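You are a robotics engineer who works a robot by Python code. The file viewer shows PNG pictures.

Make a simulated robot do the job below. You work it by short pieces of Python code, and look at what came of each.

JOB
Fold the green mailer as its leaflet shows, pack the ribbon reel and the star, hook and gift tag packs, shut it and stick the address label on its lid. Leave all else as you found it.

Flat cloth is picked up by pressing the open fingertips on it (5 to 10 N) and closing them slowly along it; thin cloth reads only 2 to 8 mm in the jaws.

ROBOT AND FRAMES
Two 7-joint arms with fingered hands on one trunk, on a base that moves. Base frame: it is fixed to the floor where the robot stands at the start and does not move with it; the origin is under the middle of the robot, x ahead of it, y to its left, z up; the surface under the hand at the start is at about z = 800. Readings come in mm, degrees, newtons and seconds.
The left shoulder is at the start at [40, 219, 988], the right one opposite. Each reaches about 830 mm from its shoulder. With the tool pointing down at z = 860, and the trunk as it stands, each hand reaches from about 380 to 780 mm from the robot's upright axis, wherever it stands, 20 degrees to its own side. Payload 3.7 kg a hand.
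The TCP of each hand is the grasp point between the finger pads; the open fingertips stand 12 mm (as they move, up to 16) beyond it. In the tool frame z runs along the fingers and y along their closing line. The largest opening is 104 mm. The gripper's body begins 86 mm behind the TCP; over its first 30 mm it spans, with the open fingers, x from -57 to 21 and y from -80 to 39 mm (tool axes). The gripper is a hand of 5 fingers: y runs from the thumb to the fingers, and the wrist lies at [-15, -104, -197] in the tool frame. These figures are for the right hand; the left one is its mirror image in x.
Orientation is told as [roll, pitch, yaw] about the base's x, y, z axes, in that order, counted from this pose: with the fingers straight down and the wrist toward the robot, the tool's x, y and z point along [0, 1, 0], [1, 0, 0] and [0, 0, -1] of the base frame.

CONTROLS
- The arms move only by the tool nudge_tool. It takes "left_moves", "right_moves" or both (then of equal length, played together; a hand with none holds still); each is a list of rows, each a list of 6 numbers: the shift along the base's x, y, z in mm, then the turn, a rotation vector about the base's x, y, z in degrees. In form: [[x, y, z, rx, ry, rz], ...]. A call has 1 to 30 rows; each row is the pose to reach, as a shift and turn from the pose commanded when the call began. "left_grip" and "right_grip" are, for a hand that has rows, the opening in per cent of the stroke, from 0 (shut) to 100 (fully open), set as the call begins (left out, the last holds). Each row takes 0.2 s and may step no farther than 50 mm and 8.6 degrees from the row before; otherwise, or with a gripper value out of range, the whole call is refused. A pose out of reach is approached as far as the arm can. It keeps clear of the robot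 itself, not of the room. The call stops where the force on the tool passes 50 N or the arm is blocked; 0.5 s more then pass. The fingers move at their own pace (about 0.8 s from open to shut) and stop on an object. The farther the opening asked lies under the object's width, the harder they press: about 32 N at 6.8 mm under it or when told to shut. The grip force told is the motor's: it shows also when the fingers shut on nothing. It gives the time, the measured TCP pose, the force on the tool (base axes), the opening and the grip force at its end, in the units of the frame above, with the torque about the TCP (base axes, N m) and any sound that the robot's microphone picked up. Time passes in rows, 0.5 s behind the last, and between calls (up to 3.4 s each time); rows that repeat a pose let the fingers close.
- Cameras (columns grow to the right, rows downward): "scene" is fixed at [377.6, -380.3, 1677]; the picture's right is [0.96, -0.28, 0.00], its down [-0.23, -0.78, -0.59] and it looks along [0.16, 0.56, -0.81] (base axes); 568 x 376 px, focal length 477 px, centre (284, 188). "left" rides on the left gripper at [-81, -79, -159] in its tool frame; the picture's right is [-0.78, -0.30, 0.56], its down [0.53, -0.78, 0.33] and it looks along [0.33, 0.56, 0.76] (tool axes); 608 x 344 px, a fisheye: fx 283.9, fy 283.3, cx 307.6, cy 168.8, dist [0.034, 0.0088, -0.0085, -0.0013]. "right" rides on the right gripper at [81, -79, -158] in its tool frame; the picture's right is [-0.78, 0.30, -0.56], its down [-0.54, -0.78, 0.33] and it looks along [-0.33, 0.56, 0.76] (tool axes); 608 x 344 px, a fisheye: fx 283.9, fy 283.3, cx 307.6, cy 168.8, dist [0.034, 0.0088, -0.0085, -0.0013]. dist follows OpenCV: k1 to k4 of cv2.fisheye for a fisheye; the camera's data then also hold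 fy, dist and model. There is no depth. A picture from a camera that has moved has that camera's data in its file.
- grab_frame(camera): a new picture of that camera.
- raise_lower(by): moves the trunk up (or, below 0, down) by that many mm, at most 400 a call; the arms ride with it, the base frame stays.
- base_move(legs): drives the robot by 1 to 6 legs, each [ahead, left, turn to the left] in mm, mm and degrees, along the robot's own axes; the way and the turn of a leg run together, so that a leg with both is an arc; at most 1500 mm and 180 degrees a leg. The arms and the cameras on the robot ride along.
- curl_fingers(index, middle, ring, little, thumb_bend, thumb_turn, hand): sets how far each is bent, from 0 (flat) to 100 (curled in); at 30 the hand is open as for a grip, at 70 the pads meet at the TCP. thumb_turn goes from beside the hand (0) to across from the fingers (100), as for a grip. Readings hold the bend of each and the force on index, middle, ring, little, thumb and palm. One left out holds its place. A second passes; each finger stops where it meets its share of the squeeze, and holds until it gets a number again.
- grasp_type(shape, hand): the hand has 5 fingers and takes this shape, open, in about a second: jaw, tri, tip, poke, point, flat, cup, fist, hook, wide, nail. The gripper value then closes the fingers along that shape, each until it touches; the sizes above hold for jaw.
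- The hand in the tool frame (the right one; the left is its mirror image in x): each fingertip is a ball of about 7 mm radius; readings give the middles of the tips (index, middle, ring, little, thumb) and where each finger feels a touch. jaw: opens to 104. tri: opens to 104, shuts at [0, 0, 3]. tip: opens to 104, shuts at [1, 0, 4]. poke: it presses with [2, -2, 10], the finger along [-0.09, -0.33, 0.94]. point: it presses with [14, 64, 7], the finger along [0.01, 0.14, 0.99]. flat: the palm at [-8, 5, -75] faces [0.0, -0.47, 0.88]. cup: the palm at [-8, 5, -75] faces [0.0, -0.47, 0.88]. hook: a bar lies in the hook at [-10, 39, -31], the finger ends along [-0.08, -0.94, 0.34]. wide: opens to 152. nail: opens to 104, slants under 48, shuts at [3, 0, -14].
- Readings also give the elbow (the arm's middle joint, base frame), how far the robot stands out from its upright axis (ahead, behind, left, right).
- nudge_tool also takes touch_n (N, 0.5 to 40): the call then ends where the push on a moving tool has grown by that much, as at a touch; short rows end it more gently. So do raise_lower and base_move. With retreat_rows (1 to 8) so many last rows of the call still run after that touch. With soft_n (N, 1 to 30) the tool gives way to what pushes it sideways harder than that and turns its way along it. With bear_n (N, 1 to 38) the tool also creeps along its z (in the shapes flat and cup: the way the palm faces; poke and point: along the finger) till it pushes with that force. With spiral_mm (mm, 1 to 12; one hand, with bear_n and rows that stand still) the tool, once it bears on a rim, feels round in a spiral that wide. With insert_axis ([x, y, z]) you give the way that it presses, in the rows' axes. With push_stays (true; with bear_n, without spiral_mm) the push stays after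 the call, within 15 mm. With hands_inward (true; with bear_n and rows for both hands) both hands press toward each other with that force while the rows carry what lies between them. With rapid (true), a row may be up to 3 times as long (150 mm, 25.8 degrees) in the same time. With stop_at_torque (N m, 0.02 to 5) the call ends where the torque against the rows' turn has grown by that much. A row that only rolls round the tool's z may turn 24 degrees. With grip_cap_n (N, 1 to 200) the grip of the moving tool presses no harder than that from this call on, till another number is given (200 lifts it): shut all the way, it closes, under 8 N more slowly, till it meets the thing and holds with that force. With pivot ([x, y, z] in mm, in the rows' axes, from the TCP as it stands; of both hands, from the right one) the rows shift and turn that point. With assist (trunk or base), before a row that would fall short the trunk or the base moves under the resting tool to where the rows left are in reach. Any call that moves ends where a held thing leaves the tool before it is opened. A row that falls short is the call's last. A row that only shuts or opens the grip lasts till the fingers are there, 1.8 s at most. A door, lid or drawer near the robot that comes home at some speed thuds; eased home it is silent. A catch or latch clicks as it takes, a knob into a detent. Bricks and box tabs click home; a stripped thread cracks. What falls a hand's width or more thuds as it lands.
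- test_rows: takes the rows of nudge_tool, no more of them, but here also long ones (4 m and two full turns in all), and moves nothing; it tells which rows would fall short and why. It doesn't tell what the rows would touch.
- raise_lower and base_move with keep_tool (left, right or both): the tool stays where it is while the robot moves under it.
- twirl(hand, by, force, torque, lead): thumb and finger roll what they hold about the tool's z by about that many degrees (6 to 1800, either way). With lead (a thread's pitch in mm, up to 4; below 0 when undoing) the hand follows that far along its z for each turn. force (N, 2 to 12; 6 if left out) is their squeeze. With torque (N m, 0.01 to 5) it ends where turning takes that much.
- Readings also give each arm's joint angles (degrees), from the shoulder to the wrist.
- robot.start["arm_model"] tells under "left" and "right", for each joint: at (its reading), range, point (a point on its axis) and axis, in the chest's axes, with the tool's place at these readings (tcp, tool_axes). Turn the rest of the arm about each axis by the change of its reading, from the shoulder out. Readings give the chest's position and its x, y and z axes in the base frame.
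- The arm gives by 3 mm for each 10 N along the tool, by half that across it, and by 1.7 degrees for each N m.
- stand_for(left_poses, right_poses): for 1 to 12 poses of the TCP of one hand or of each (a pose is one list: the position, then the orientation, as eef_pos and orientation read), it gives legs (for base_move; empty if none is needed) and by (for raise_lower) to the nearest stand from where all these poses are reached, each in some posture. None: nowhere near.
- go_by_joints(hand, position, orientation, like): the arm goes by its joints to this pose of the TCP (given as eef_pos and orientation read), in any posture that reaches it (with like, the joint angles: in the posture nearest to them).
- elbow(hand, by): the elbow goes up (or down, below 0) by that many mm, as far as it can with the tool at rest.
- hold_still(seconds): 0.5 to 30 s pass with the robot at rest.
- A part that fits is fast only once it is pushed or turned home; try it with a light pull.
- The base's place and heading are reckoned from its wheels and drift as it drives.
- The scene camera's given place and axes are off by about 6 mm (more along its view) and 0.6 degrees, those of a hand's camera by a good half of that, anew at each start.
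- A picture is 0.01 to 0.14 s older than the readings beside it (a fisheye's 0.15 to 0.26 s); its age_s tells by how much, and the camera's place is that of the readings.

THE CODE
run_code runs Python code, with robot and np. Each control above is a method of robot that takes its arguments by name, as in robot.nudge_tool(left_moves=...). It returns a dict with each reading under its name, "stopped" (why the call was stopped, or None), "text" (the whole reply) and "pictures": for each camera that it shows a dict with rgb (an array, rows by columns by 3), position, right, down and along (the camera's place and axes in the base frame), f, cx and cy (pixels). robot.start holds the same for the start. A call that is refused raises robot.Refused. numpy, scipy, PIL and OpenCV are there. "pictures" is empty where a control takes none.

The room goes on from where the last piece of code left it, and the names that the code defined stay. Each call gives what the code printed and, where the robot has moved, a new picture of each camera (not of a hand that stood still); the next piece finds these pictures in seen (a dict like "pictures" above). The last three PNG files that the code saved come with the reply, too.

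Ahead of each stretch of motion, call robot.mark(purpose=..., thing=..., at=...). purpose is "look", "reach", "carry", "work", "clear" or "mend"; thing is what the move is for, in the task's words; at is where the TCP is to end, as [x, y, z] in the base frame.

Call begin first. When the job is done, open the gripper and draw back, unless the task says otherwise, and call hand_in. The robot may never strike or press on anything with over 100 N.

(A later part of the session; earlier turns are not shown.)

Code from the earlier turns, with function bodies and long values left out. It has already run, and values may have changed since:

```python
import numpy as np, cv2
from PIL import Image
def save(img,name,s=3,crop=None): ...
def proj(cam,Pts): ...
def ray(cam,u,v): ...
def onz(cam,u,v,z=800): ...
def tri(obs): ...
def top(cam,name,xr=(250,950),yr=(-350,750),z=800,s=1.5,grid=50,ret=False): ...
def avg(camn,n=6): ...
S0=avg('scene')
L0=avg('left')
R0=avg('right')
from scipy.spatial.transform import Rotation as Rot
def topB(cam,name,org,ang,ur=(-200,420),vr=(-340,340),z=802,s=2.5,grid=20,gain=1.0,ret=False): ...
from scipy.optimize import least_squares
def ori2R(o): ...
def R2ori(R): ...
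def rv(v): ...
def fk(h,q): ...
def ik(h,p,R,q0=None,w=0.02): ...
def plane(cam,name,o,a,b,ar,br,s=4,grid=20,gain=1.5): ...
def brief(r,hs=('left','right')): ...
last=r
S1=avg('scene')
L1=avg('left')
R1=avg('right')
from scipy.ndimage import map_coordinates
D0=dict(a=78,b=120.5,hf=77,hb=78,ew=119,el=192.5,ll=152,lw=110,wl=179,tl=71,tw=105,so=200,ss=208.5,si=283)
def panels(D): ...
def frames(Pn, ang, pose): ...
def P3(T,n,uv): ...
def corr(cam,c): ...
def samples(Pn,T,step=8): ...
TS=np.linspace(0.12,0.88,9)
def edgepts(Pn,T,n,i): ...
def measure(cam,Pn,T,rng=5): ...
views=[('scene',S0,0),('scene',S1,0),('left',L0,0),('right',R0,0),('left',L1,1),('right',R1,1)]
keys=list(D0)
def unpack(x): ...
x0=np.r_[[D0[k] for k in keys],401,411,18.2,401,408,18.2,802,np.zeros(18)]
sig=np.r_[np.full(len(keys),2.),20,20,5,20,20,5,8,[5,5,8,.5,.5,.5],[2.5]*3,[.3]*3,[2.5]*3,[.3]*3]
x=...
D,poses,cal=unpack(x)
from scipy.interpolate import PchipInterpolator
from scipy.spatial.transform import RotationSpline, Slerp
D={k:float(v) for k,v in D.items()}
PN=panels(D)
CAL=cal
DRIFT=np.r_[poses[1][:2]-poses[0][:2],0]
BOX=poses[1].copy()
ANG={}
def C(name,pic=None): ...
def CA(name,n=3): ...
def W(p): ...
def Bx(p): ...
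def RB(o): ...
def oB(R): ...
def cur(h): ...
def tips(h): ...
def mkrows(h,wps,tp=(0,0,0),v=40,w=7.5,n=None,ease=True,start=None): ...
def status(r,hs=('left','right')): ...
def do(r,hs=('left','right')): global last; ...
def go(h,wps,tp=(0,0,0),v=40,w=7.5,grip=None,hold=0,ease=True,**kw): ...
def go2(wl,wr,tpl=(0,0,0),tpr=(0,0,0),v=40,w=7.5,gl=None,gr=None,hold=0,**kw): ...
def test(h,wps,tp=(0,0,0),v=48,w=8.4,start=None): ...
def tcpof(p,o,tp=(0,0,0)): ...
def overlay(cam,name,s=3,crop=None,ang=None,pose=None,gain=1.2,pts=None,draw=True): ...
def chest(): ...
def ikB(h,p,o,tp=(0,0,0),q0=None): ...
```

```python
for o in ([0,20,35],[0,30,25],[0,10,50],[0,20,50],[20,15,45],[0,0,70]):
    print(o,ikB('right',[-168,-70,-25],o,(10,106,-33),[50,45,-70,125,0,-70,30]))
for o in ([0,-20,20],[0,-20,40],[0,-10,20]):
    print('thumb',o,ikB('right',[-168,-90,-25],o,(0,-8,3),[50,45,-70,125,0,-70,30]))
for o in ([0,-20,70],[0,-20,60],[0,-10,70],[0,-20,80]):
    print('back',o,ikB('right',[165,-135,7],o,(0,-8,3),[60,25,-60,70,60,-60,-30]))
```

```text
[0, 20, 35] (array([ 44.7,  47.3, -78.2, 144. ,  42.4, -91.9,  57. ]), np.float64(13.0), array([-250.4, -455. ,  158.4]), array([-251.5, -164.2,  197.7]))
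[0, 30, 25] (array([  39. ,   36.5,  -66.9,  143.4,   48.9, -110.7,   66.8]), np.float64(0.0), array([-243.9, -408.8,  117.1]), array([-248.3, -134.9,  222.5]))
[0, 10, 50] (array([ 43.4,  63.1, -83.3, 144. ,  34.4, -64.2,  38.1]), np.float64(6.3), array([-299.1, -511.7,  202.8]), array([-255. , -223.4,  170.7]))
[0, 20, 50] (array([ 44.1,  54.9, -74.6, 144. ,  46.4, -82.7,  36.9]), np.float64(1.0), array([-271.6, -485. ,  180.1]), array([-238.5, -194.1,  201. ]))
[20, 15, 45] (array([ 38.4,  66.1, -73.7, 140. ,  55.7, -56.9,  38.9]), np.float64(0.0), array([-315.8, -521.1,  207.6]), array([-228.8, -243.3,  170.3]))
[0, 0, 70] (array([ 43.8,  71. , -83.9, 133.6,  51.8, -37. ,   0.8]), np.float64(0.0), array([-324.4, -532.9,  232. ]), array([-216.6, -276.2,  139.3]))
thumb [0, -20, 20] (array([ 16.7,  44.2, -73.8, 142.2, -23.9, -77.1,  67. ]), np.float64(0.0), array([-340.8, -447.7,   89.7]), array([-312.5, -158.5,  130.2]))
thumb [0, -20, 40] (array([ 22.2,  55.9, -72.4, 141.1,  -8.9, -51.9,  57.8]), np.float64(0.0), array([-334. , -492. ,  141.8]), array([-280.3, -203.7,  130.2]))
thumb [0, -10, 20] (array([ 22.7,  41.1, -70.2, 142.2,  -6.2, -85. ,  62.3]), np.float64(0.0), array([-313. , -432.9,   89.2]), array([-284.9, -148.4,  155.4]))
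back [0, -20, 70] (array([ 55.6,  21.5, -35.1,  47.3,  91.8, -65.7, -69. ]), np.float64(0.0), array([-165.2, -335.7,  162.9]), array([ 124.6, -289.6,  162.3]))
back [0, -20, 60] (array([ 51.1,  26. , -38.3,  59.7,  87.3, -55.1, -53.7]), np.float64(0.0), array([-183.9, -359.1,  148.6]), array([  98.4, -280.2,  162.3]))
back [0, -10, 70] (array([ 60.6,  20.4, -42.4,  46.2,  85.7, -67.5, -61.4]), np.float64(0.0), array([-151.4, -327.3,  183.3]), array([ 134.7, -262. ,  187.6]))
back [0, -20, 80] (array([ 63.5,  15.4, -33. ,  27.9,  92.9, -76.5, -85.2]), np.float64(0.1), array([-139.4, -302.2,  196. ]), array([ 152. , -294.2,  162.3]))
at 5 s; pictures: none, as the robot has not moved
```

```python
def ikB(h,p,o,tp=(0,0,0),q0=None,dz=0,dxy=(0,0),dyaw=0):
    c,A=chest(); c=c+rv([0,0,BOX[3]])@[dxy[0],dxy[1],dz]; A=rv([0,0,dyaw])@A; R=RB(o); P_=W(p)-R@np.array(tp,float)
    q,e=ik(h,A.T@(P_-c),A.T@R,last[h+'_joint angles'] if q0 is None else q0); pts=fk(h,q)[2]
    return 'q %s err %.1f elbow %s wrist %s'%(np.round(q).astype(int),e,Bx(c+A@pts[3]).round(),Bx(c+A@pts[5]).round())
for dz in (0,50,90):
  for p in ([-165,-95,110],[-175,-95,30],[-175,-95,-25],[-135,-85,10],[-60,-85,65]):
    print(dz,p,ikB('right',p,[0,-15,35],(0,-8,3),[30,45,-70,135,0,-70,50],dz=dz))
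print(Bx(chest()[0]))
```

```text
0 [-165, -95, 110] q [ 76  53 -81 144  49 -69  61] err 44.7 elbow [-212. -474.  271.] wrist [-209. -182.  296.]
0 [-175, -95, 30] q [ 58  56 -94 144  11 -60  69] err 30.9 elbow [-250. -487.  214.] wrist [-247. -195.  188.]
0 [-175, -95, -25] q [ 22  53 -71 143  -5 -63  57] err 0.0 elbow [-330. -480.  128.] wrist [-285. -190.  143.]
0 [-135, -85, 10] q [ 31  49 -67 142   8 -67  53] err 0.0 elbow [-294. -466.  134.] wrist [-245. -180.  178.]
0 [-60, -85, 65] q [ 45  47 -59 134  29 -67  46] err 0.0 elbow [-246. -455.  163.] wrist [-170. -180.  233.]
50 [-165, -95, 110] q [ 65  55 -89 144  27 -62  65] err 35.8 elbow [-235. -484.  286.] wrist [-224. -191.  279.]
50 [-175, -95, 30] q [ 22  53 -71 144  -4 -64  56] err 0.0 elbow [-328. -480.  179.] wrist [-285. -190.  198.]
50 [-175, -95, -25] q [ 17  51 -73 135 -13 -55  59] err 0.0 elbow [-346. -477.  167.] wrist [-285. -190.  143.]
50 [-135, -85, 10] q [ 26  49 -69 135   0 -59  55] err 0.0 elbow [-312. -466.  172.] wrist [-245. -180.  178.]
50 [-60, -85, 65] q [ 39  47 -64 130  21 -60  47] err 0.0 elbow [-263. -457.  198.] wrist [-170. -180.  233.]
90 [-165, -95, 110] q [ 48  55 -86 144   7 -62  66] err 18.9 elbow [-265. -486.  279.] wrist [-253. -193.  271.]
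90 [-175, -95, 30] q [ 18  52 -72 138 -10 -58  59] err 0.0 elbow [-341. -478.  211.] wrist [-285. -190.  198.]
90 [-175, -95, -25] q [ 14  50 -73 128 -18 -50  62] err 0.0 elbow [-356. -470.  196.] wrist [-285. -190.  143.]
90 [-135, -85, 10] q [ 22  48 -71 129  -6 -53  56] err 0.0 elbow [-324. -462.  201.] wrist [-245. -180.  178.]
90 [-60, -85, 65] q [ 36  47 -66 125  15 -54  48] err 0.0 elbow [-274. -455.  226.] wrist [-170. -180.  233.]
[-477.6  -26.7  318.1]
at 5 s; pictures: none, as the robot has not moved
```

```python
robot.mark(purpose='reach',thing='front wall of the green mailer',at=tcpof([-110,-115,140],[0,-15,35],(0,-8,3)))
do(robot.raise_lower(by=80,keep_tool='both'))
c,A=chest(); Rt=RB([0,-15,35]); Pt=np.array(tcpof([-110,-115,140],[0,-15,35],(0,-8,3)))
q1,e=ik('right',A.T@(Pt-c),A.T@Rt,[45,48,-66,135,20,-60,50]); q0=np.array(last['right_joint angles']); print(q1,e)
for s in np.linspace(0,1,9):
    p,R,pts=fk('right',q0+(q1-q0)*s); print(Bx(c+A@p),Bx(c+A@pts[5]),Bx(c+A@pts[3]))
```

```text
t 7.1 stopped: None | chest z 1199.2 base [-44.0, 225.1, 21.7]
  left tcpB [-53.2 325.9 248.1] oB [-0.2  0.2  3.2] FB [0.2 0.  0.9] w 103.7 ff [0.0, 0.1, 0.1, 0.1, 0.1, 0.0] q [ 54  75 -40 123  66 -80  42] elb [-384.  498.  359.]
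  right tcpB [110.3 -30.1 267.2] oB [-0.2  0.1  3.3] FB [1.  0.7 0.4] w 103.8 ff [0.0, 0.0, 0.1, 0.0, 0.1, 0.1] q [  98   20  -89   85 -117   79 -112] elb [-122. -318.  444.]
[ 44.2  58.1 -66.1 144.   23.4 -63.7  53.8] 1.0466749497297265
[109.7 -29.6 269. ] [  6.2 -50.5 466.2] [-117.8 -315.5  443.7]
[ 32.8  54.2 249. ] [ -8.8 -71.2 429.5] [-122.  -341.1  408.8]
[-28.4 103.2 288.9] [-28.8 -92.5 397.4] [-132.2 -366.3  376. ]
[-45.9 108.4 347.4] [ -53.2 -114.   370. ] [-147.9 -390.8  346.4]
[-24.8  78.6 379.5] [ -81.3 -135.5  347.4] [-168.3 -414.5  321. ]
[  5.5  31.  361.4] [-112.7 -156.3  329.9] [-192.6 -437.1  300.8]
[ 12.  -19.3 299.1] [-146.5 -176.   317.7] [-219.6 -458.5  286.2]
[-24.4 -65.9 217.5] [-182.3 -194.3  310.6] [-248.2 -478.3  277.7]
[-104.  -111.   145.1] [-219.2 -210.7  308.9] [-277.  -496.4  275.5]
at 7 s; pictures: scene
```

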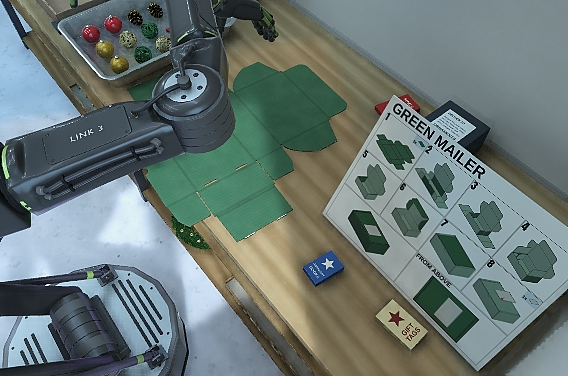

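```python
Rt=RB([0,-15,35]); Pt=np.array(tcpof([-105,-115,120],[0,-15,35],(0,-8,3)))
q1,e=ik('right',A.T@(Pt-c),A.T@Rt,[42,52,-66,138,20,-60,50]); print(q1,e)
try:
    do(robot.go_by_joints(hand='right',position=Pt.tolist(),orientation=R2ori(Rt).round(2).tolist(),like=q1.round(1).tolist()))
    do(robot.curl_fingers(hand='right',index=10,middle=10,ring=10,little=10,thumb_bend=75),('right',))
    print(last['right_fingertips'],last['right_bend'])
    R2=CA('right'); overlay(R2,'a.png')
except robot.Refused as ex: print('refused',ex)
```

```text
[ 39.8  57.3 -65.5 141.5  19.8 -61.3  52.6] 0.0011468852343280843
t 10.9 stopped: None | chest z 1197.3 base [-44.0, 225.1, 21.7]
  left tcpB [-52.8 325.8 248.6] oB [-0.2  0.2  3.2] FB [0.3 0.1 0.3] w 103.7 ff [0.0, 0.0, 0.1, 0.0, 0.1, 0.0] q [ 54  75 -39 122  66 -81  42] elb [-383.  499.  357.]
  right tcpB [ -97.4 -110.   124.1] oB [ -0.1 -15.2  35. ] FB [-0.3  0.4  0. ] w 103.9 ff [0.1, 0.0, 0.0, 0.0, 0.1, 0.0] q [ 39  57 -64 141  20 -62  52] elb [-285. -490.  257.]
t 13.0 stopped: None | chest z 1197.3 base [-44.0, 225.1, 21.7]
  right tcpB [-100.  -110.9  124.7] oB [  0.  -15.1  35. ] FB [-0.8  0.2 -0.7] w 67.3 ff [0.1, 0.0, 0.0, 0.1, 0.0, 0.0] q [ 39  57 -64 142  21 -62  52] elb [-287. -493.  258.]
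  >> left_mean force [0.02, -0.21, -0.09]
  >> right_mean force [0.16, 0.13, 0.05]
[[9.0, 83.3, -11.1], [-11.2, 90.7, -7.4], [-30.9, 86.7, -13.3], [-49.7, 70.9, -29.3], [7.5, 2.1, -0.7]] [10.0, 10.0, 10.0, 9.0, 87.0, 81.0]
at 13 s; pictures: scene, right, a.png
```

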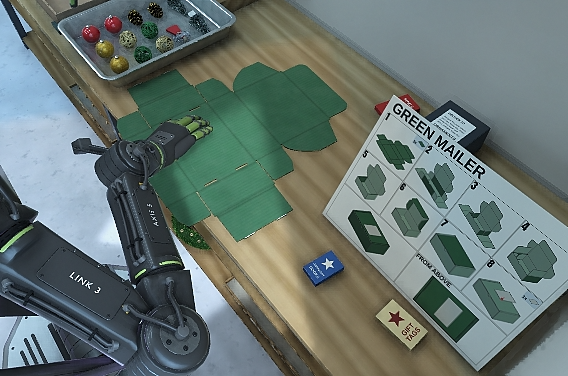

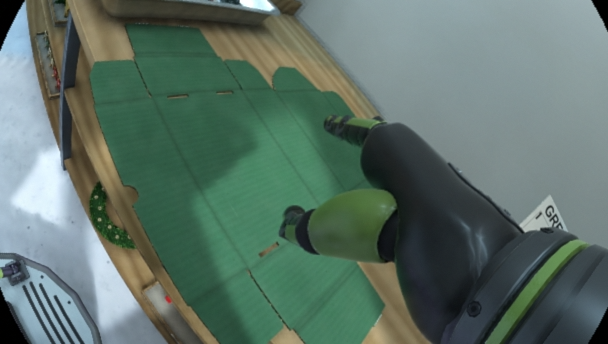

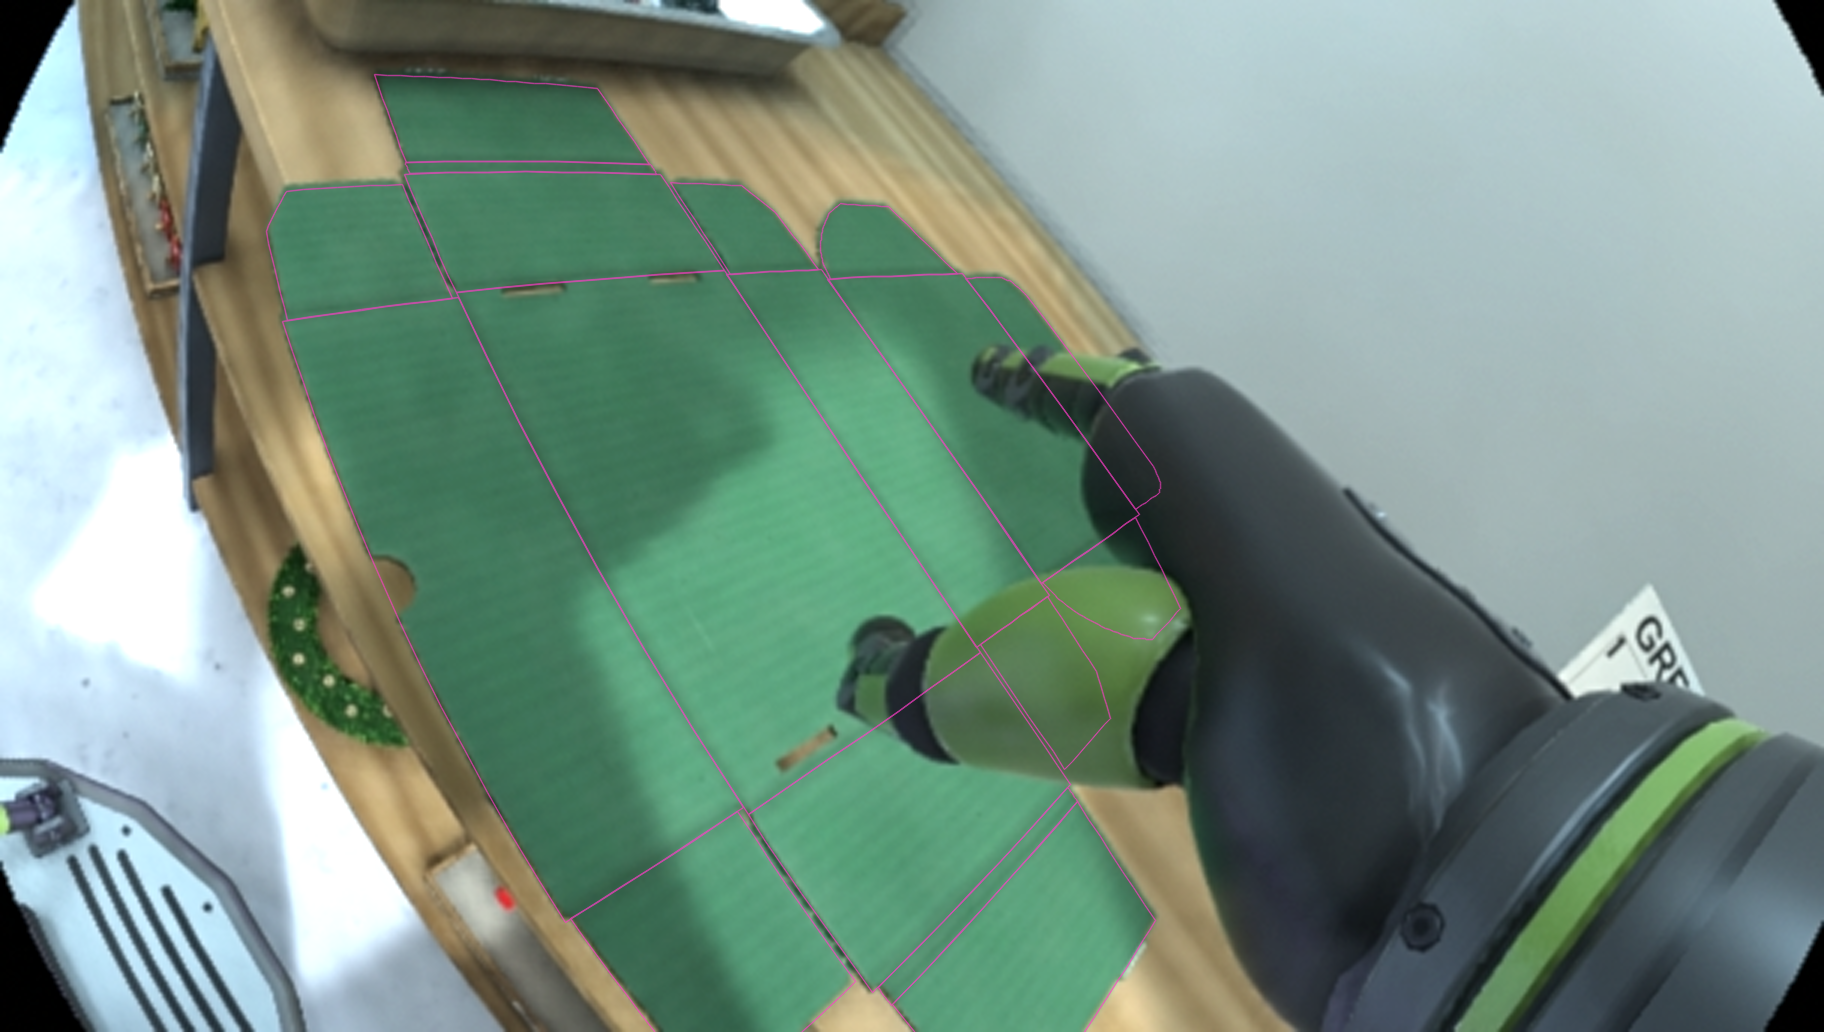

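```python
TH=np.array(last['right_fingertips'][4])
wl=[([-30,170,150],[0,0,-45]),([-5,62,26],[0,0,-80])]
wr=[([-165,-105,50],[0,-22,35]),([-180,-102,-18],[0,-25,35])]
test('left',wl); test('right',wr,TH)
robot.mark(purpose='reach',thing='base and front wall of the green mailer',at=tcpof([-5,62,12],[0,0,-80]))
go2(wl,wr,tpr=TH,v=40,w=7.5)
print(tips('left'),tips('right'))
```

```text
every row is in reach
left fingertips at the last pose, as now bent (base frame): [[399.0, 410.0, 823.0], [415.0, 417.0, 822.0], [430.0, 425.0, 826.0], [442.0, 434.0, 845.0], [349.0, 516.0, 824.0]]
every row is in reach
right fingertips at the last pose, as now bent (base frame): [[306.0, 310.0, 825.0], [327.0, 305.0, 825.0], [338.0, 289.0, 828.0], [341.0, 259.0, 836.0], [266.0, 253.0, 782.0]]
t 16.8 stopped: None | chest z 1197.5 base [-44.1, 225.1, 21.7]
  left tcpB [-7.8 62.3 29.9] oB [  0.3  -0.2 -79.7] FB [ 0.6 -0.3  0. ] w 103.7 ff [0.0, 0.0, 0.0, 0.0, 0.1, 0.0] q [ 50  31 -61  86  80 -63 -43] elb [-241.  354.  225.]
  right tcpB [-175.6 -107.4  -18.8] oB [  0.1 -24.6  35. ] FB [-0.  -0.6  0.1] w 69.4 ff [0.0, 0.0, 0.0, 0.1, 0.1, 0.0] q [  3  54 -67 128 -40 -40  76] elb [-397. -494.  200.]
  >> left joints allow a turn about the tool's z of [130.0, -130.0]
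  >> right joints allow a turn about the tool's z of [130.0, -90.0]
[[ -2.7   4.3  27.5]
 [ 12.8   6.   25.8]
 [ 30.    7.9  31.4]
 [ 44.7  13.6  49.1]
 [-18.4 119.9  27.6]] [[-122.1  -59.4   27.3]
 [-104.1  -71.1   25.7]
 [ -97.8  -90.7   29.3]
 [-104.2 -118.2   37.3]
 [-178.1 -103.4  -17.9]]
at 17 s; pictures: scene, right, left
```

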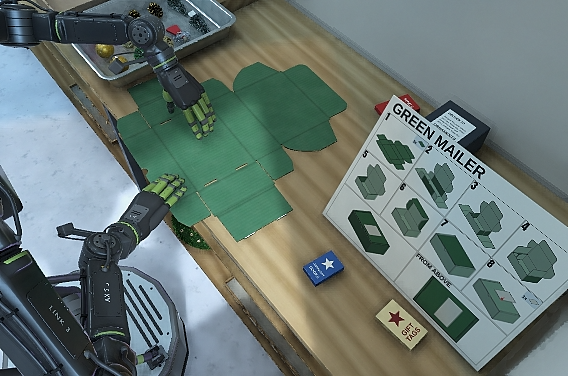

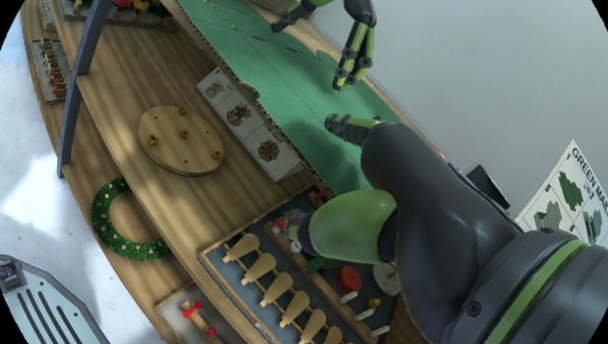

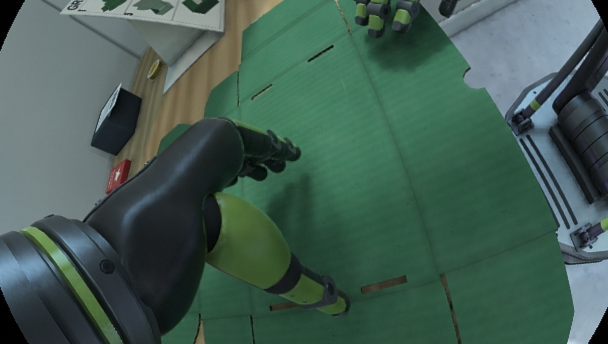

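```python
L3=CA('left'); R3=CA('right'); S3=CA('scene')
overlay(L3,'a.png',7,(60,0,260,200),draw=False,gain=1.5)
overlay(R3,'b.png',5,(150,0,450,300),draw=True,gain=1.4)
print(Bx(onz(L3,155,69,BOX[2]+8)))
```

```text
[ 380.5 -454.7    8. ]
at 17 s; pictures: a.png, b.png
```

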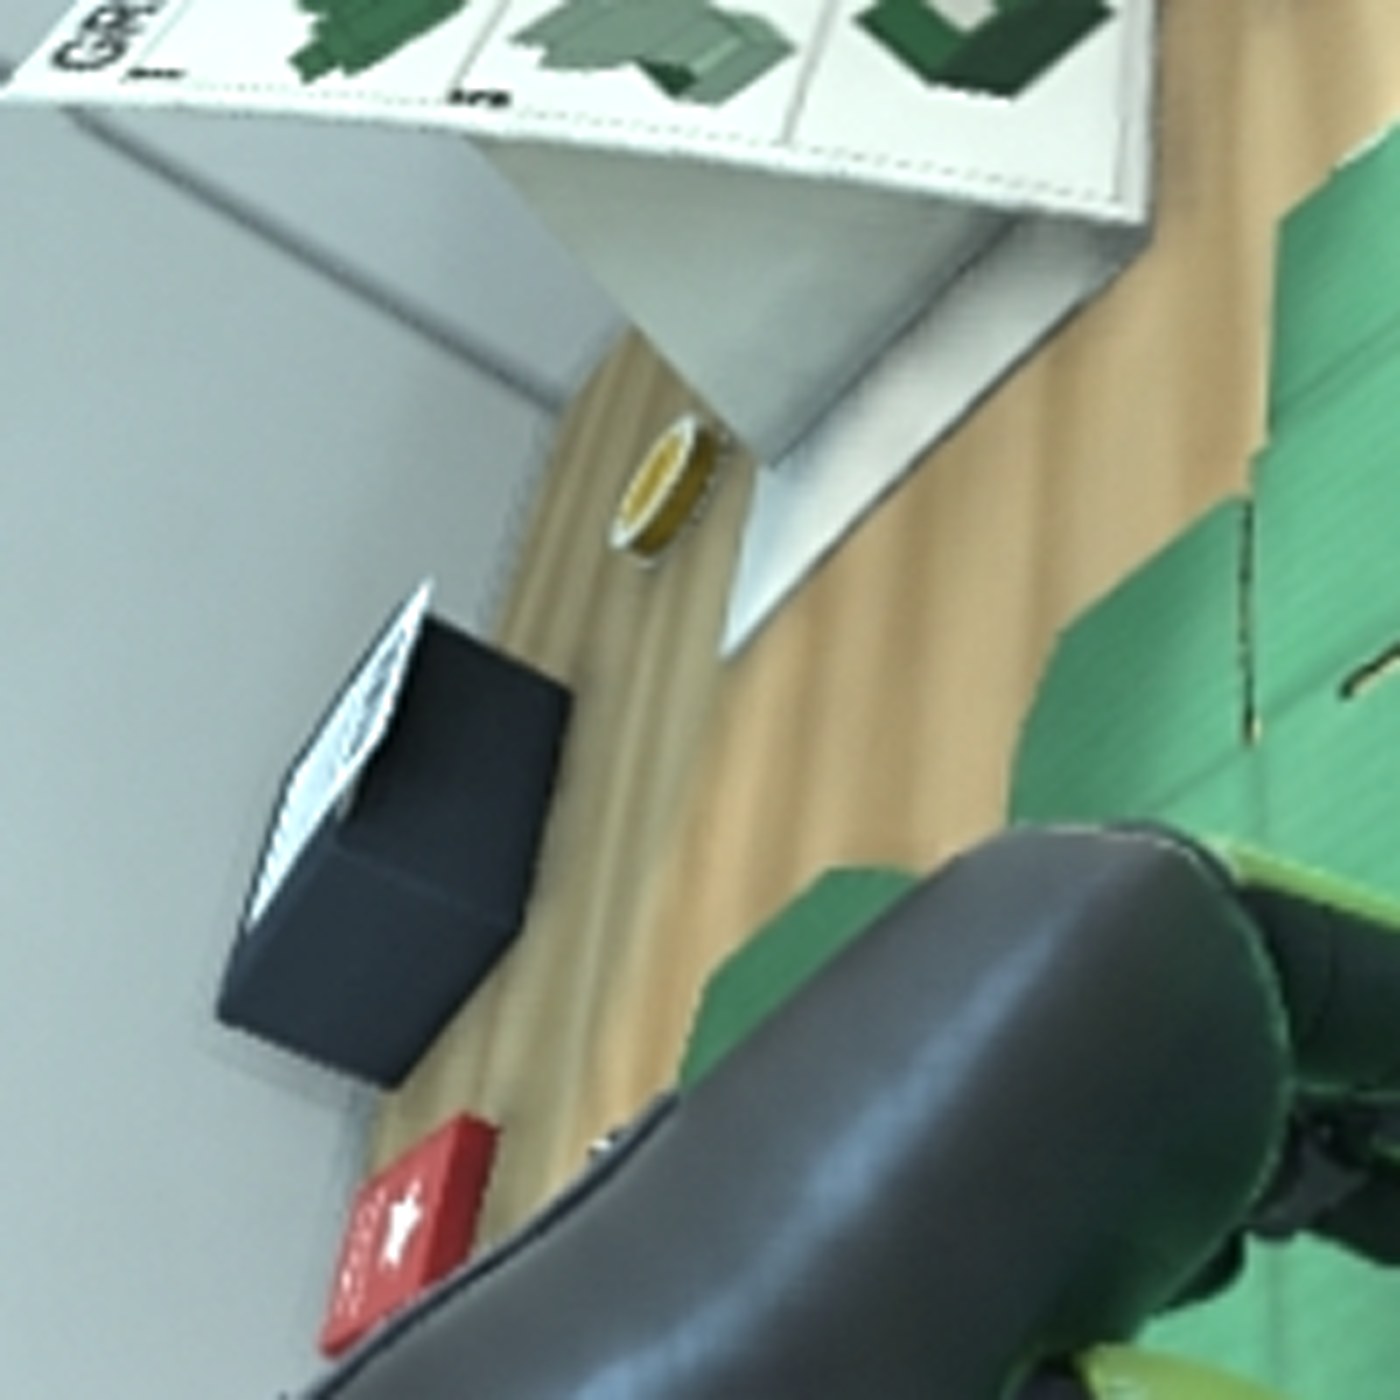

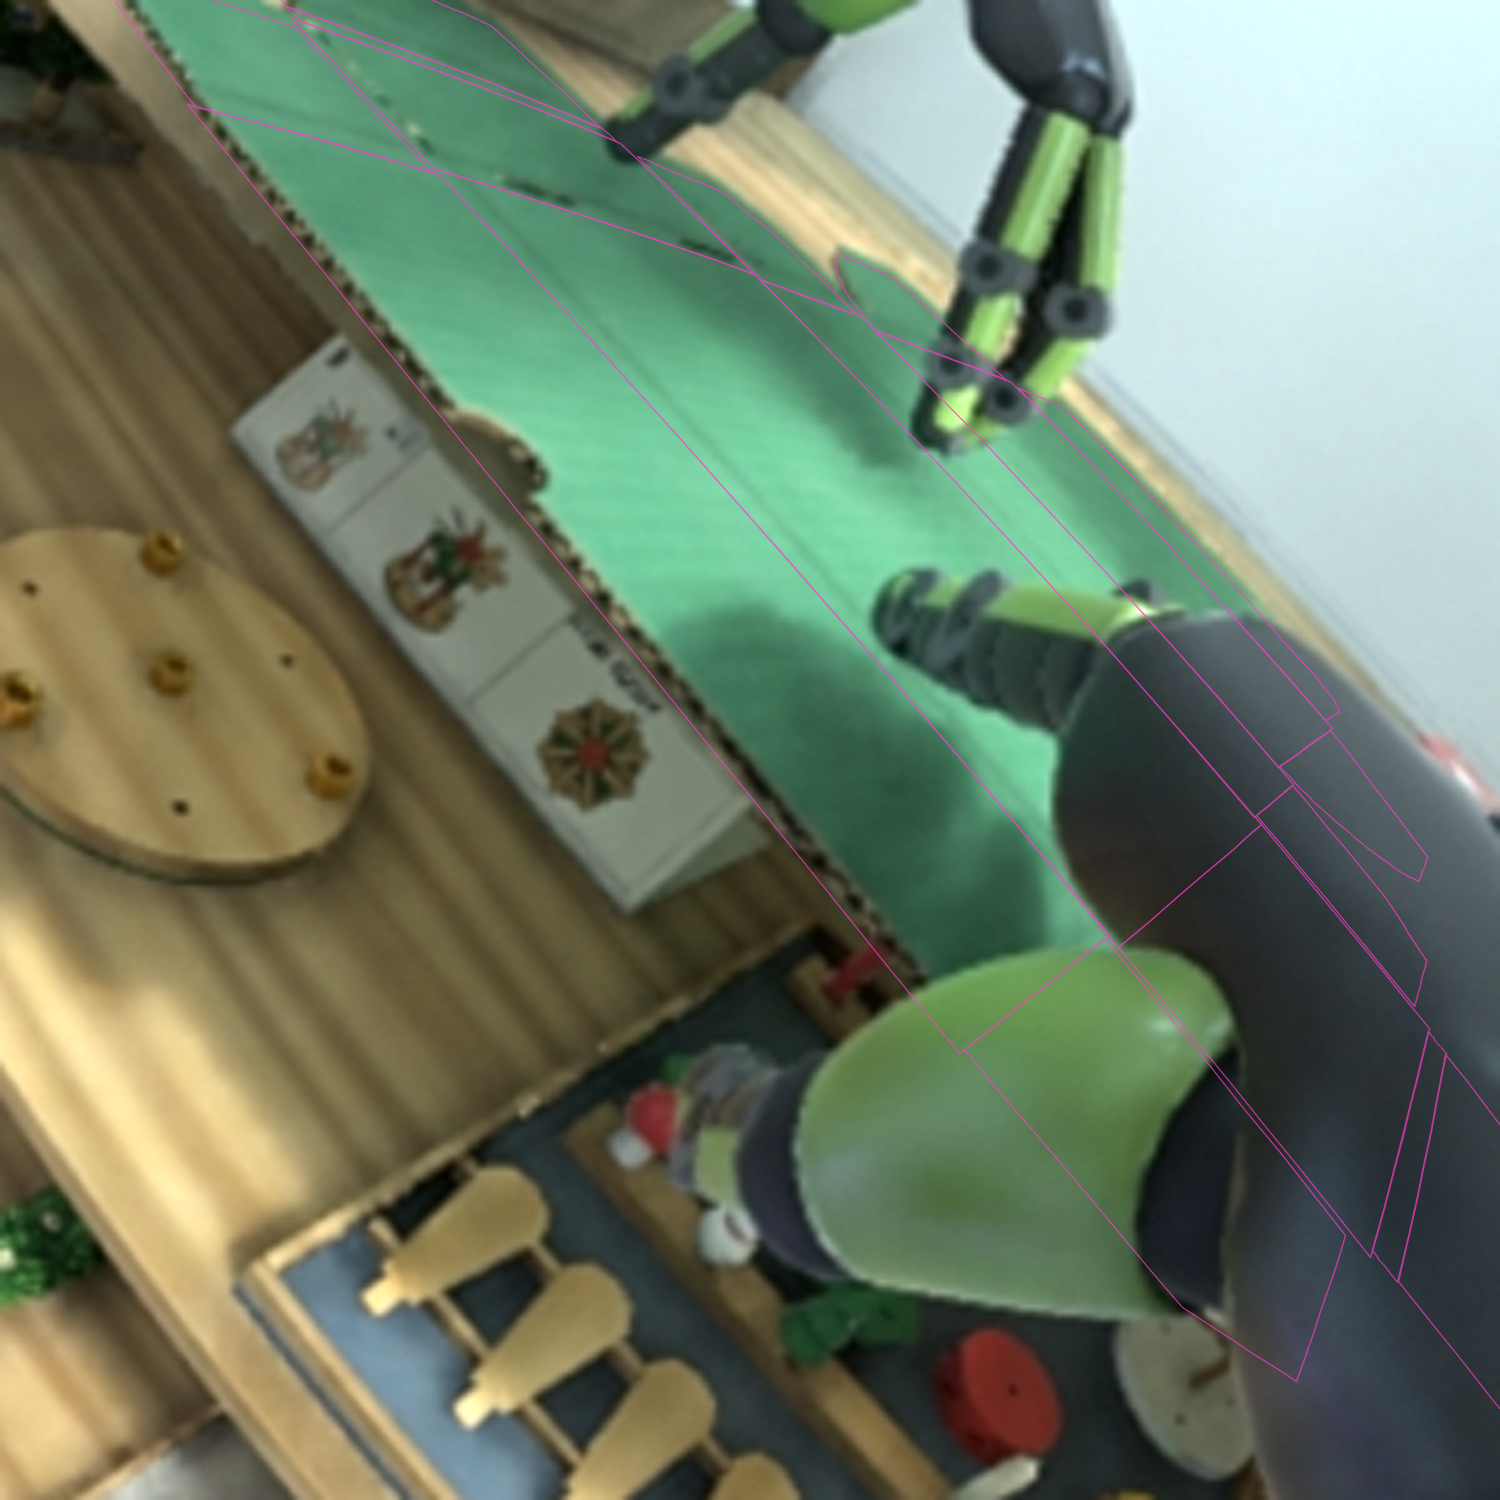

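```python
robot.mark(purpose='work',thing='base of the green mailer (hold down)',at=tcpof([-8,62,14],[0,0,-80]))
r=do(robot.nudge_tool(left_moves=[[0,0,-5,0,0,0],[0,0,-9,0,0,0]]+[[0,0,-10,0,0,0]]*3,bear_n=10,push_stays=True),('left',))
print(r['text'][-600:]); print(tips('left'),last['left_fingertips'])
```

```text
t 18.1 stopped: None | chest z 1197.6 base [-44.1, 225.2, 21.8]
  left tcpB [-6.4 62.  14.4] oB [  0.6  -1.3 -79.7] FB [-2.3  2.2 10.7] w 102.8 ff [0.0, 10.0, 0.0, 0.0, 1.2, 0.0] q [ 48  30 -60  84  80 -61 -46] elb [-244.  351.  218.]
  >> left_mean force [-2.25, 1.91, 11.29]
  >> left_still pressing with 10
  >> left_touch [None, [7.7, 60.0, 11.4], None, None, [-0.1, -59.6, 7.7]]
  >> right_mean force [0.05, -0.42, -0.26]
  >> left joints allow a turn about the tool's z of [130.0, -150.0]
 83.0]
right_finger forces: [0.0, 0.1, 0.0, 0.1, 0.0, 0.0]
right_fingertips: [[8.7, 84.1, -12.2], [-11.2, 90.7, -7.4], [-30.9, 86.7, -13.3], [-49.7, 70.9, -29.3], [4.7, 0.6, -0.7]]
right_joint angles: [2.6, 54.3, -67.4, 127.6, -39.6, -39.7, 75.6]
right_elbow: [183.3, -188.0, 998.3]
left joints allow a turn about the tool's z of: [130.0, -150.0]
trunk travel left (down, up): [-435.0, 36.0]
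robot x, y, heading: [-44.1, 225.2, 21.8]
stands out: [542.0, 319.0, 444.0, 536.0]
chest position: [-42.8, 226.2, 1197.6]
chest axes: [[0.9288, 0.3707, -0.0001], [-0.3707, 0.9288, 0.0001], [0.0002, 0.0, 1.0]]
[[ -1.3   4.   13.1]
 [ 14.3   6.9  13.1]
 [ 31.4   7.7  17.2]
 [ 45.9  13.7  35. ]
 [-17.2 121.   11.3]] [[-5.3, 58.0, 2.6], [10.5, 57.9, 2.7], [27.5, 60.3, -1.1], [43.1, 57.4, -18.8], [-0.1, -60.0, 1.8]]
at 18 s; pictures: scene, left
```

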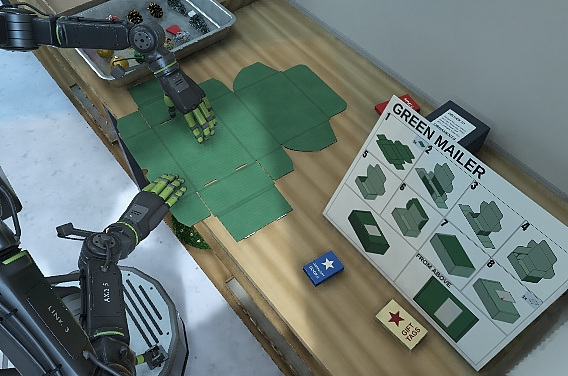

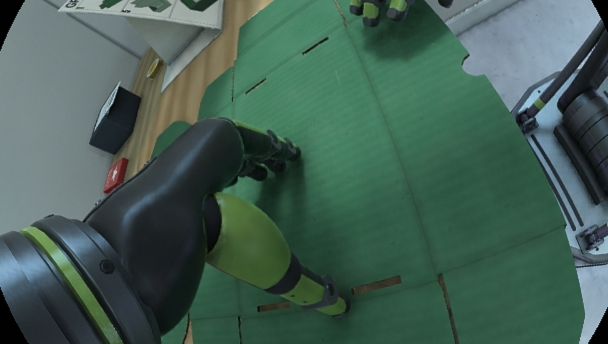

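```python
def uncorr(cam,c):
    M2=np.array([cam['right'],cam['down'],cam['along']]).T; M=M2@rv(c[3:]).T; o=dict(cam); o['position']=cam['position']-M@c[:3]; o['right'],o['down'],o['along']=M.T; return o
L4=avg('left',3)
views=[('scene',S0,0),('scene',S1,0),('left',L0,0),('right',R0,0),('left',L1,1),('right',R1,1),('right',uncorr(R2,CAL['right']),1),('right',uncorr(R3,CAL['right']),1),('left',uncorr(L3,CAL['left']),1),('left',L4,1)]
k=len(keys); x[k+6]=803; x0[k+6]=803; sig[k+6]=0.3; x[keys.index('so')]=x0[keys.index('so')]=199; x[keys.index('ss')]=x0[keys.index('ss')]=207.5; sig[keys.index('so')]=sig[keys.index('ss')]=0.05
nv=len(views); y=np.r_[x,np.zeros(6*nv)]; y0=np.r_[x0,np.zeros(6*nv)]; sy=np.r_[sig,np.tile([.4,.4,.4,.08,.08,.08],nv)]
for it,rng in enumerate([7,5,3,2.5]):
    D_,poses,cal=unpack(y); Pn=panels(D_); ex=y[len(x):].reshape(-1,6)
    OB=[[o for o in measure(corr(c,cal[n]+ex[i]),Pn,frames(Pn,{},poses[e]),rng) if o[0][:2] not in('so','ss')] for i,(n,c,e) in enumerate(views)]
    def res(y):
        D_,poses,cal=unpack(y); Pn=panels(D_); out=[(y-y0)/sy]; ex=y[len(x):].reshape(-1,6); TT=[frames(Pn,{},p) for p in poses]; ec={}
        for i,((n,c,e),ob) in enumerate(zip(views,OB)):
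            cc=corr(c,cal[n]+ex[i]); cache={}
            for o in ob:
                if o[:2] not in cache:
                    if (e,)+o[:2] not in ec: ec[(e,)+o[:2]]=edgepts(Pn,TT[e],o[0],o[1])[0]
                    cache[o[:2]]=proj(cc,ec[(e,)+o[:2]])
            out.append([ (cache[o[:2]][o[2]]-o[3])@o[4]/0.7 for o in ob])
        return np.concatenate(out)
    s=least_squares(res,y,loss='soft_l1',max_nfev=6); y=s.x; print([len(o) for o in OB],np.median(abs(s.fun))*0.7)
D_,poses,cal=unpack(y)
with np.printoptions(precision=2): print({k:round(float(v),1) for k,v in D_.items()},poses,cal,y[len(x):].reshape(-1,6))
D={k:float(v) for k,v in D_.items()}; PN=panels(D); CAL=cal; DRIFT=np.r_[poses[1][:2]-poses[0][:2],0]; BOX=poses[1].copy()
topB(C('left',L4),'a.png',BOX[:2],BOX[3],ur=(-160,160),vr=(-300,130),z=803,s=4,gain=1.4)
```

```text
[163, 175, 118, 68, 115, 140, 150, 50, 69, 67] 0.4589667179025423
[168, 183, 116, 68, 115, 141, 153, 63, 69, 67] 0.18628406370543674
[173, 185, 120, 69, 120, 144, 159, 67, 70, 70] 0.08632545766678552
[174, 186, 122, 69, 121, 145, 160, 68, 70, 69] 0.08417637937064566
{'a': 77.8, 'b': 120.8, 'hf': 76.8, 'hb': 77.0, 'ew': 117.7, 'el': 191.0, 'll': 152.0, 'lw': 109.8, 'wl': 177.6, 'tl': 71.2, 'tw': 105.2, 'so': 199.0, 'ss': 207.5, 'si': 279.8} [array([400.9 , 408.23, 802.96,  18.27]), array([402.92, 404.71, 802.96,  18.21])] {'scene': array([-2.83,  0.37, -1.69, -0.09,  0.18, -0.09]), 'left': array([ 2.48,  0.12, -0.74, -0.09,  0.09,  0.3 ]), 'right': array([ 3.3 , -2.9 , -2.06, -0.24, -0.04,  0.48])} [[ 0.01  0.01 -0.02 -0.    0.   -0.01]
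 [-0.02 -0.    0.01 -0.    0.    0.  ]
 [ 0.09 -0.18  0.    0.03 -0.02  0.  ]
 [-0.11 -0.04 -0.16  0.01 -0.09  0.01]
 [-0.04  0.25 -0.04 -0.02  0.06 -0.01]
 [ 0.1  -0.03  0.01 -0.01  0.03 -0.03]
 [ 0.22 -0.13  0.06 -0.    0.04  0.05]
 [-0.13  0.15  0.04 -0.01 -0.01 -0.01]
 [ 0.04  0.3   0.16 -0.04  0.02  0.04]
 [-0.04 -0.42 -0.14  0.02 -0.05 -0.01]]
at 18 s; pictures: a.png
```

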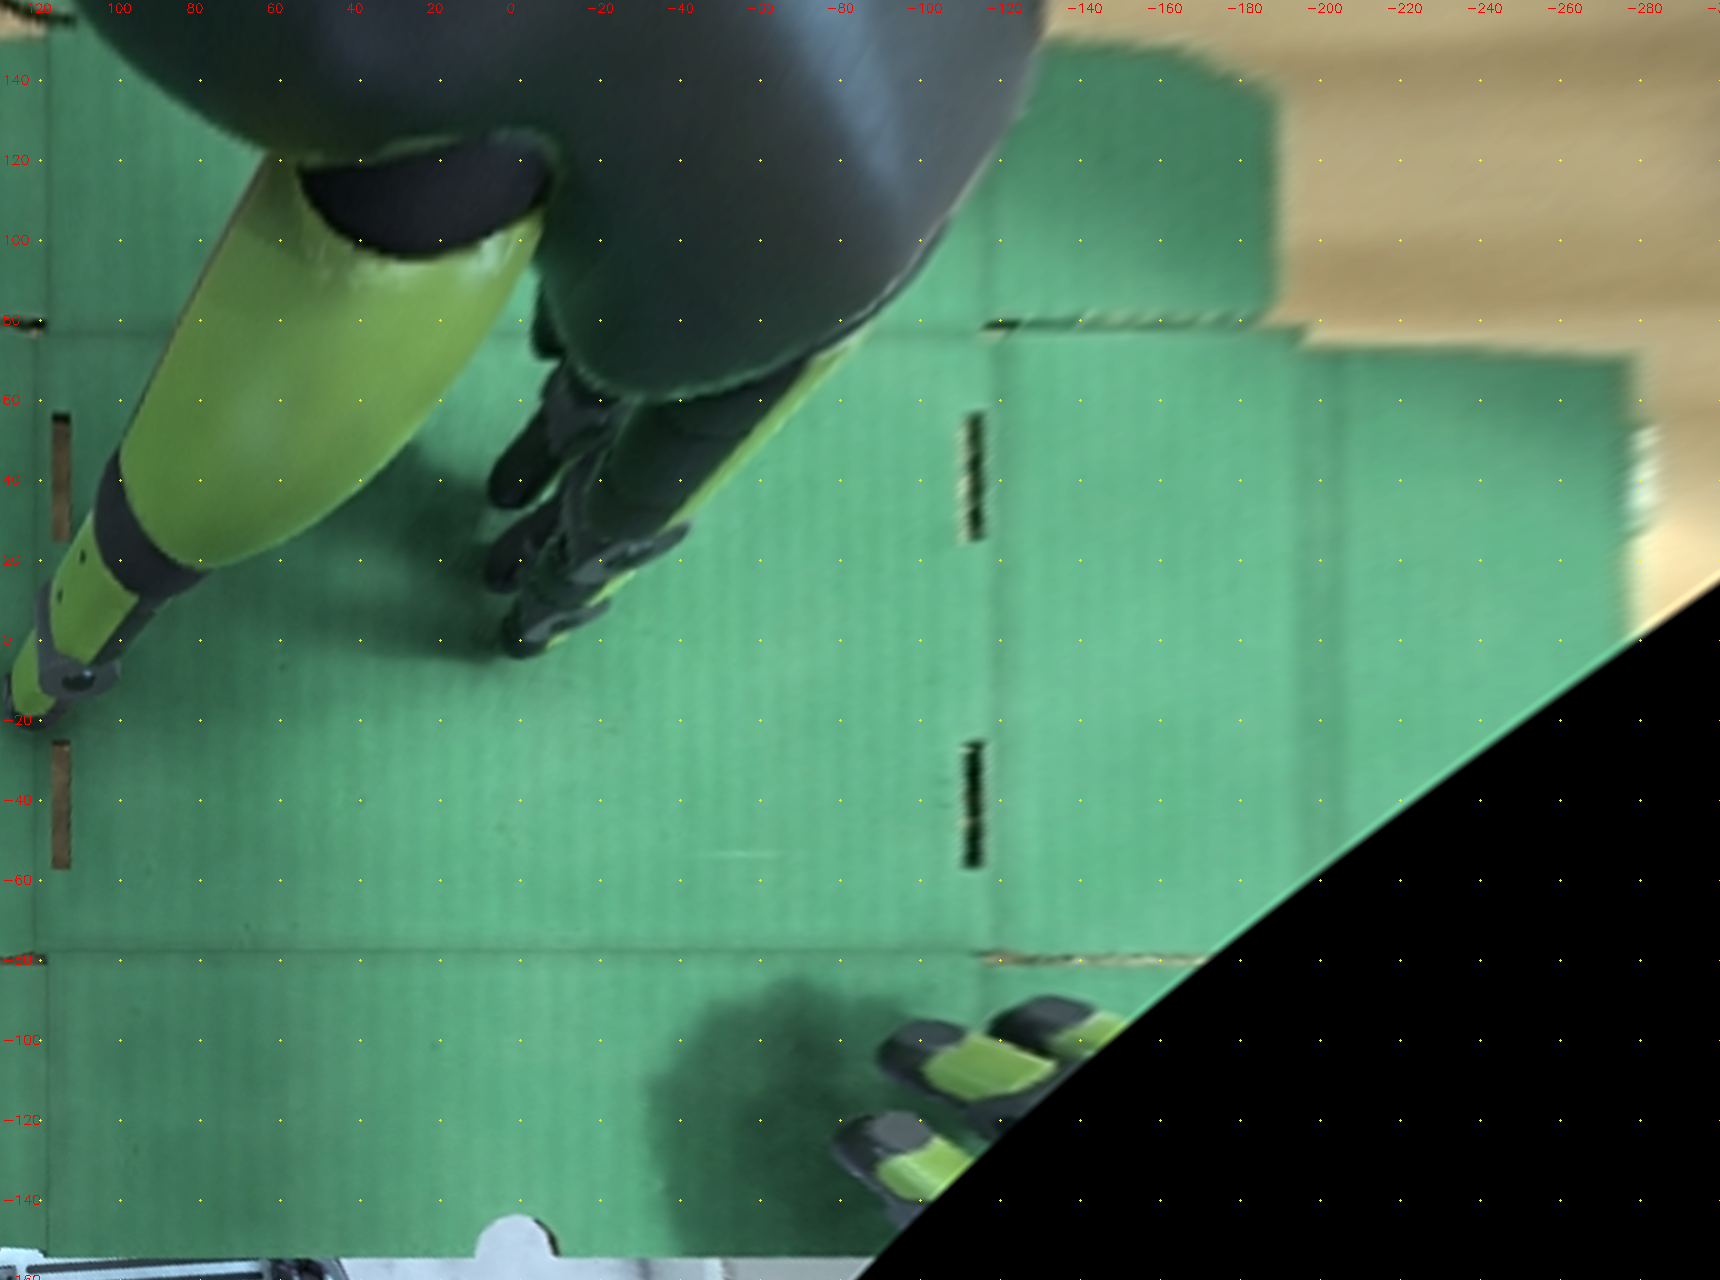

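```python
D['so']=197.5; D['ss']=206.0; PN=panels(D)
TH=np.array(last['right_fingertips'][4])
def fw(th,r=60,V=-95,off=10):
    t=np.radians(th); return [-78-r*np.cos(t)-off*np.sin(t),V,r*np.sin(t)-off*np.cos(t)]
wr=[([-150,-97,-20],[0,-25,35])]+[(fw(t),[0,-25+0.17*t,35]) for t in (0,20,40,60,80,100)]
test('right',wr,TH)
robot.mark(purpose='work',thing='front wall of the green mailer (fold up)',at=tcpof(*wr[-1],TH))
go('right',wr,TH,v=14,w=4,hold=3); print(tips('right')[4],last['left_ft_force'])
R5=CA('right');L5=CA('left')
overlay(L5,'a.png',3,ang={'front':100})
```

```text
every row is in reach
right fingertips at the last pose, as now bent (base frame): [[405.0, 359.0, 887.0], [426.0, 353.0, 883.0], [438.0, 337.0, 888.0], [442.0, 310.0, 901.0], [360.0, 291.0, 863.0]]
t 21.5 stopped: None | chest z 1197.8 base [-44.1, 225.1, 21.7]
  right tcpB [ -74.1 -100.4   60.4] oB [ 0.1 -8.4 35.2] FB [-0.3  0.6  0. ] w 99.6 ff [0.0, 0.0, 0.0, 0.0, 0.1, 0.0] q [ 41  50 -70 129  22 -60  48] elb [-264. -468.  235.]
  >> left_mean force [2.74, -1.12, 9.11]
  >> left_still pressing with 10
  >> left_touch [None, [8.1, 61.5, 11.7], None, None, [0.1, -59.6, 8.9]]
  >> right_mean force [-0.26, 0.23, -0.33]
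  >> right joints allow a turn about the tool's z of [90.0, -230.0]
[-102.1 -109.8   51.5] [2.7, -1.7, 9.9]
at 22 s; pictures: scene, right, left, a.png
```

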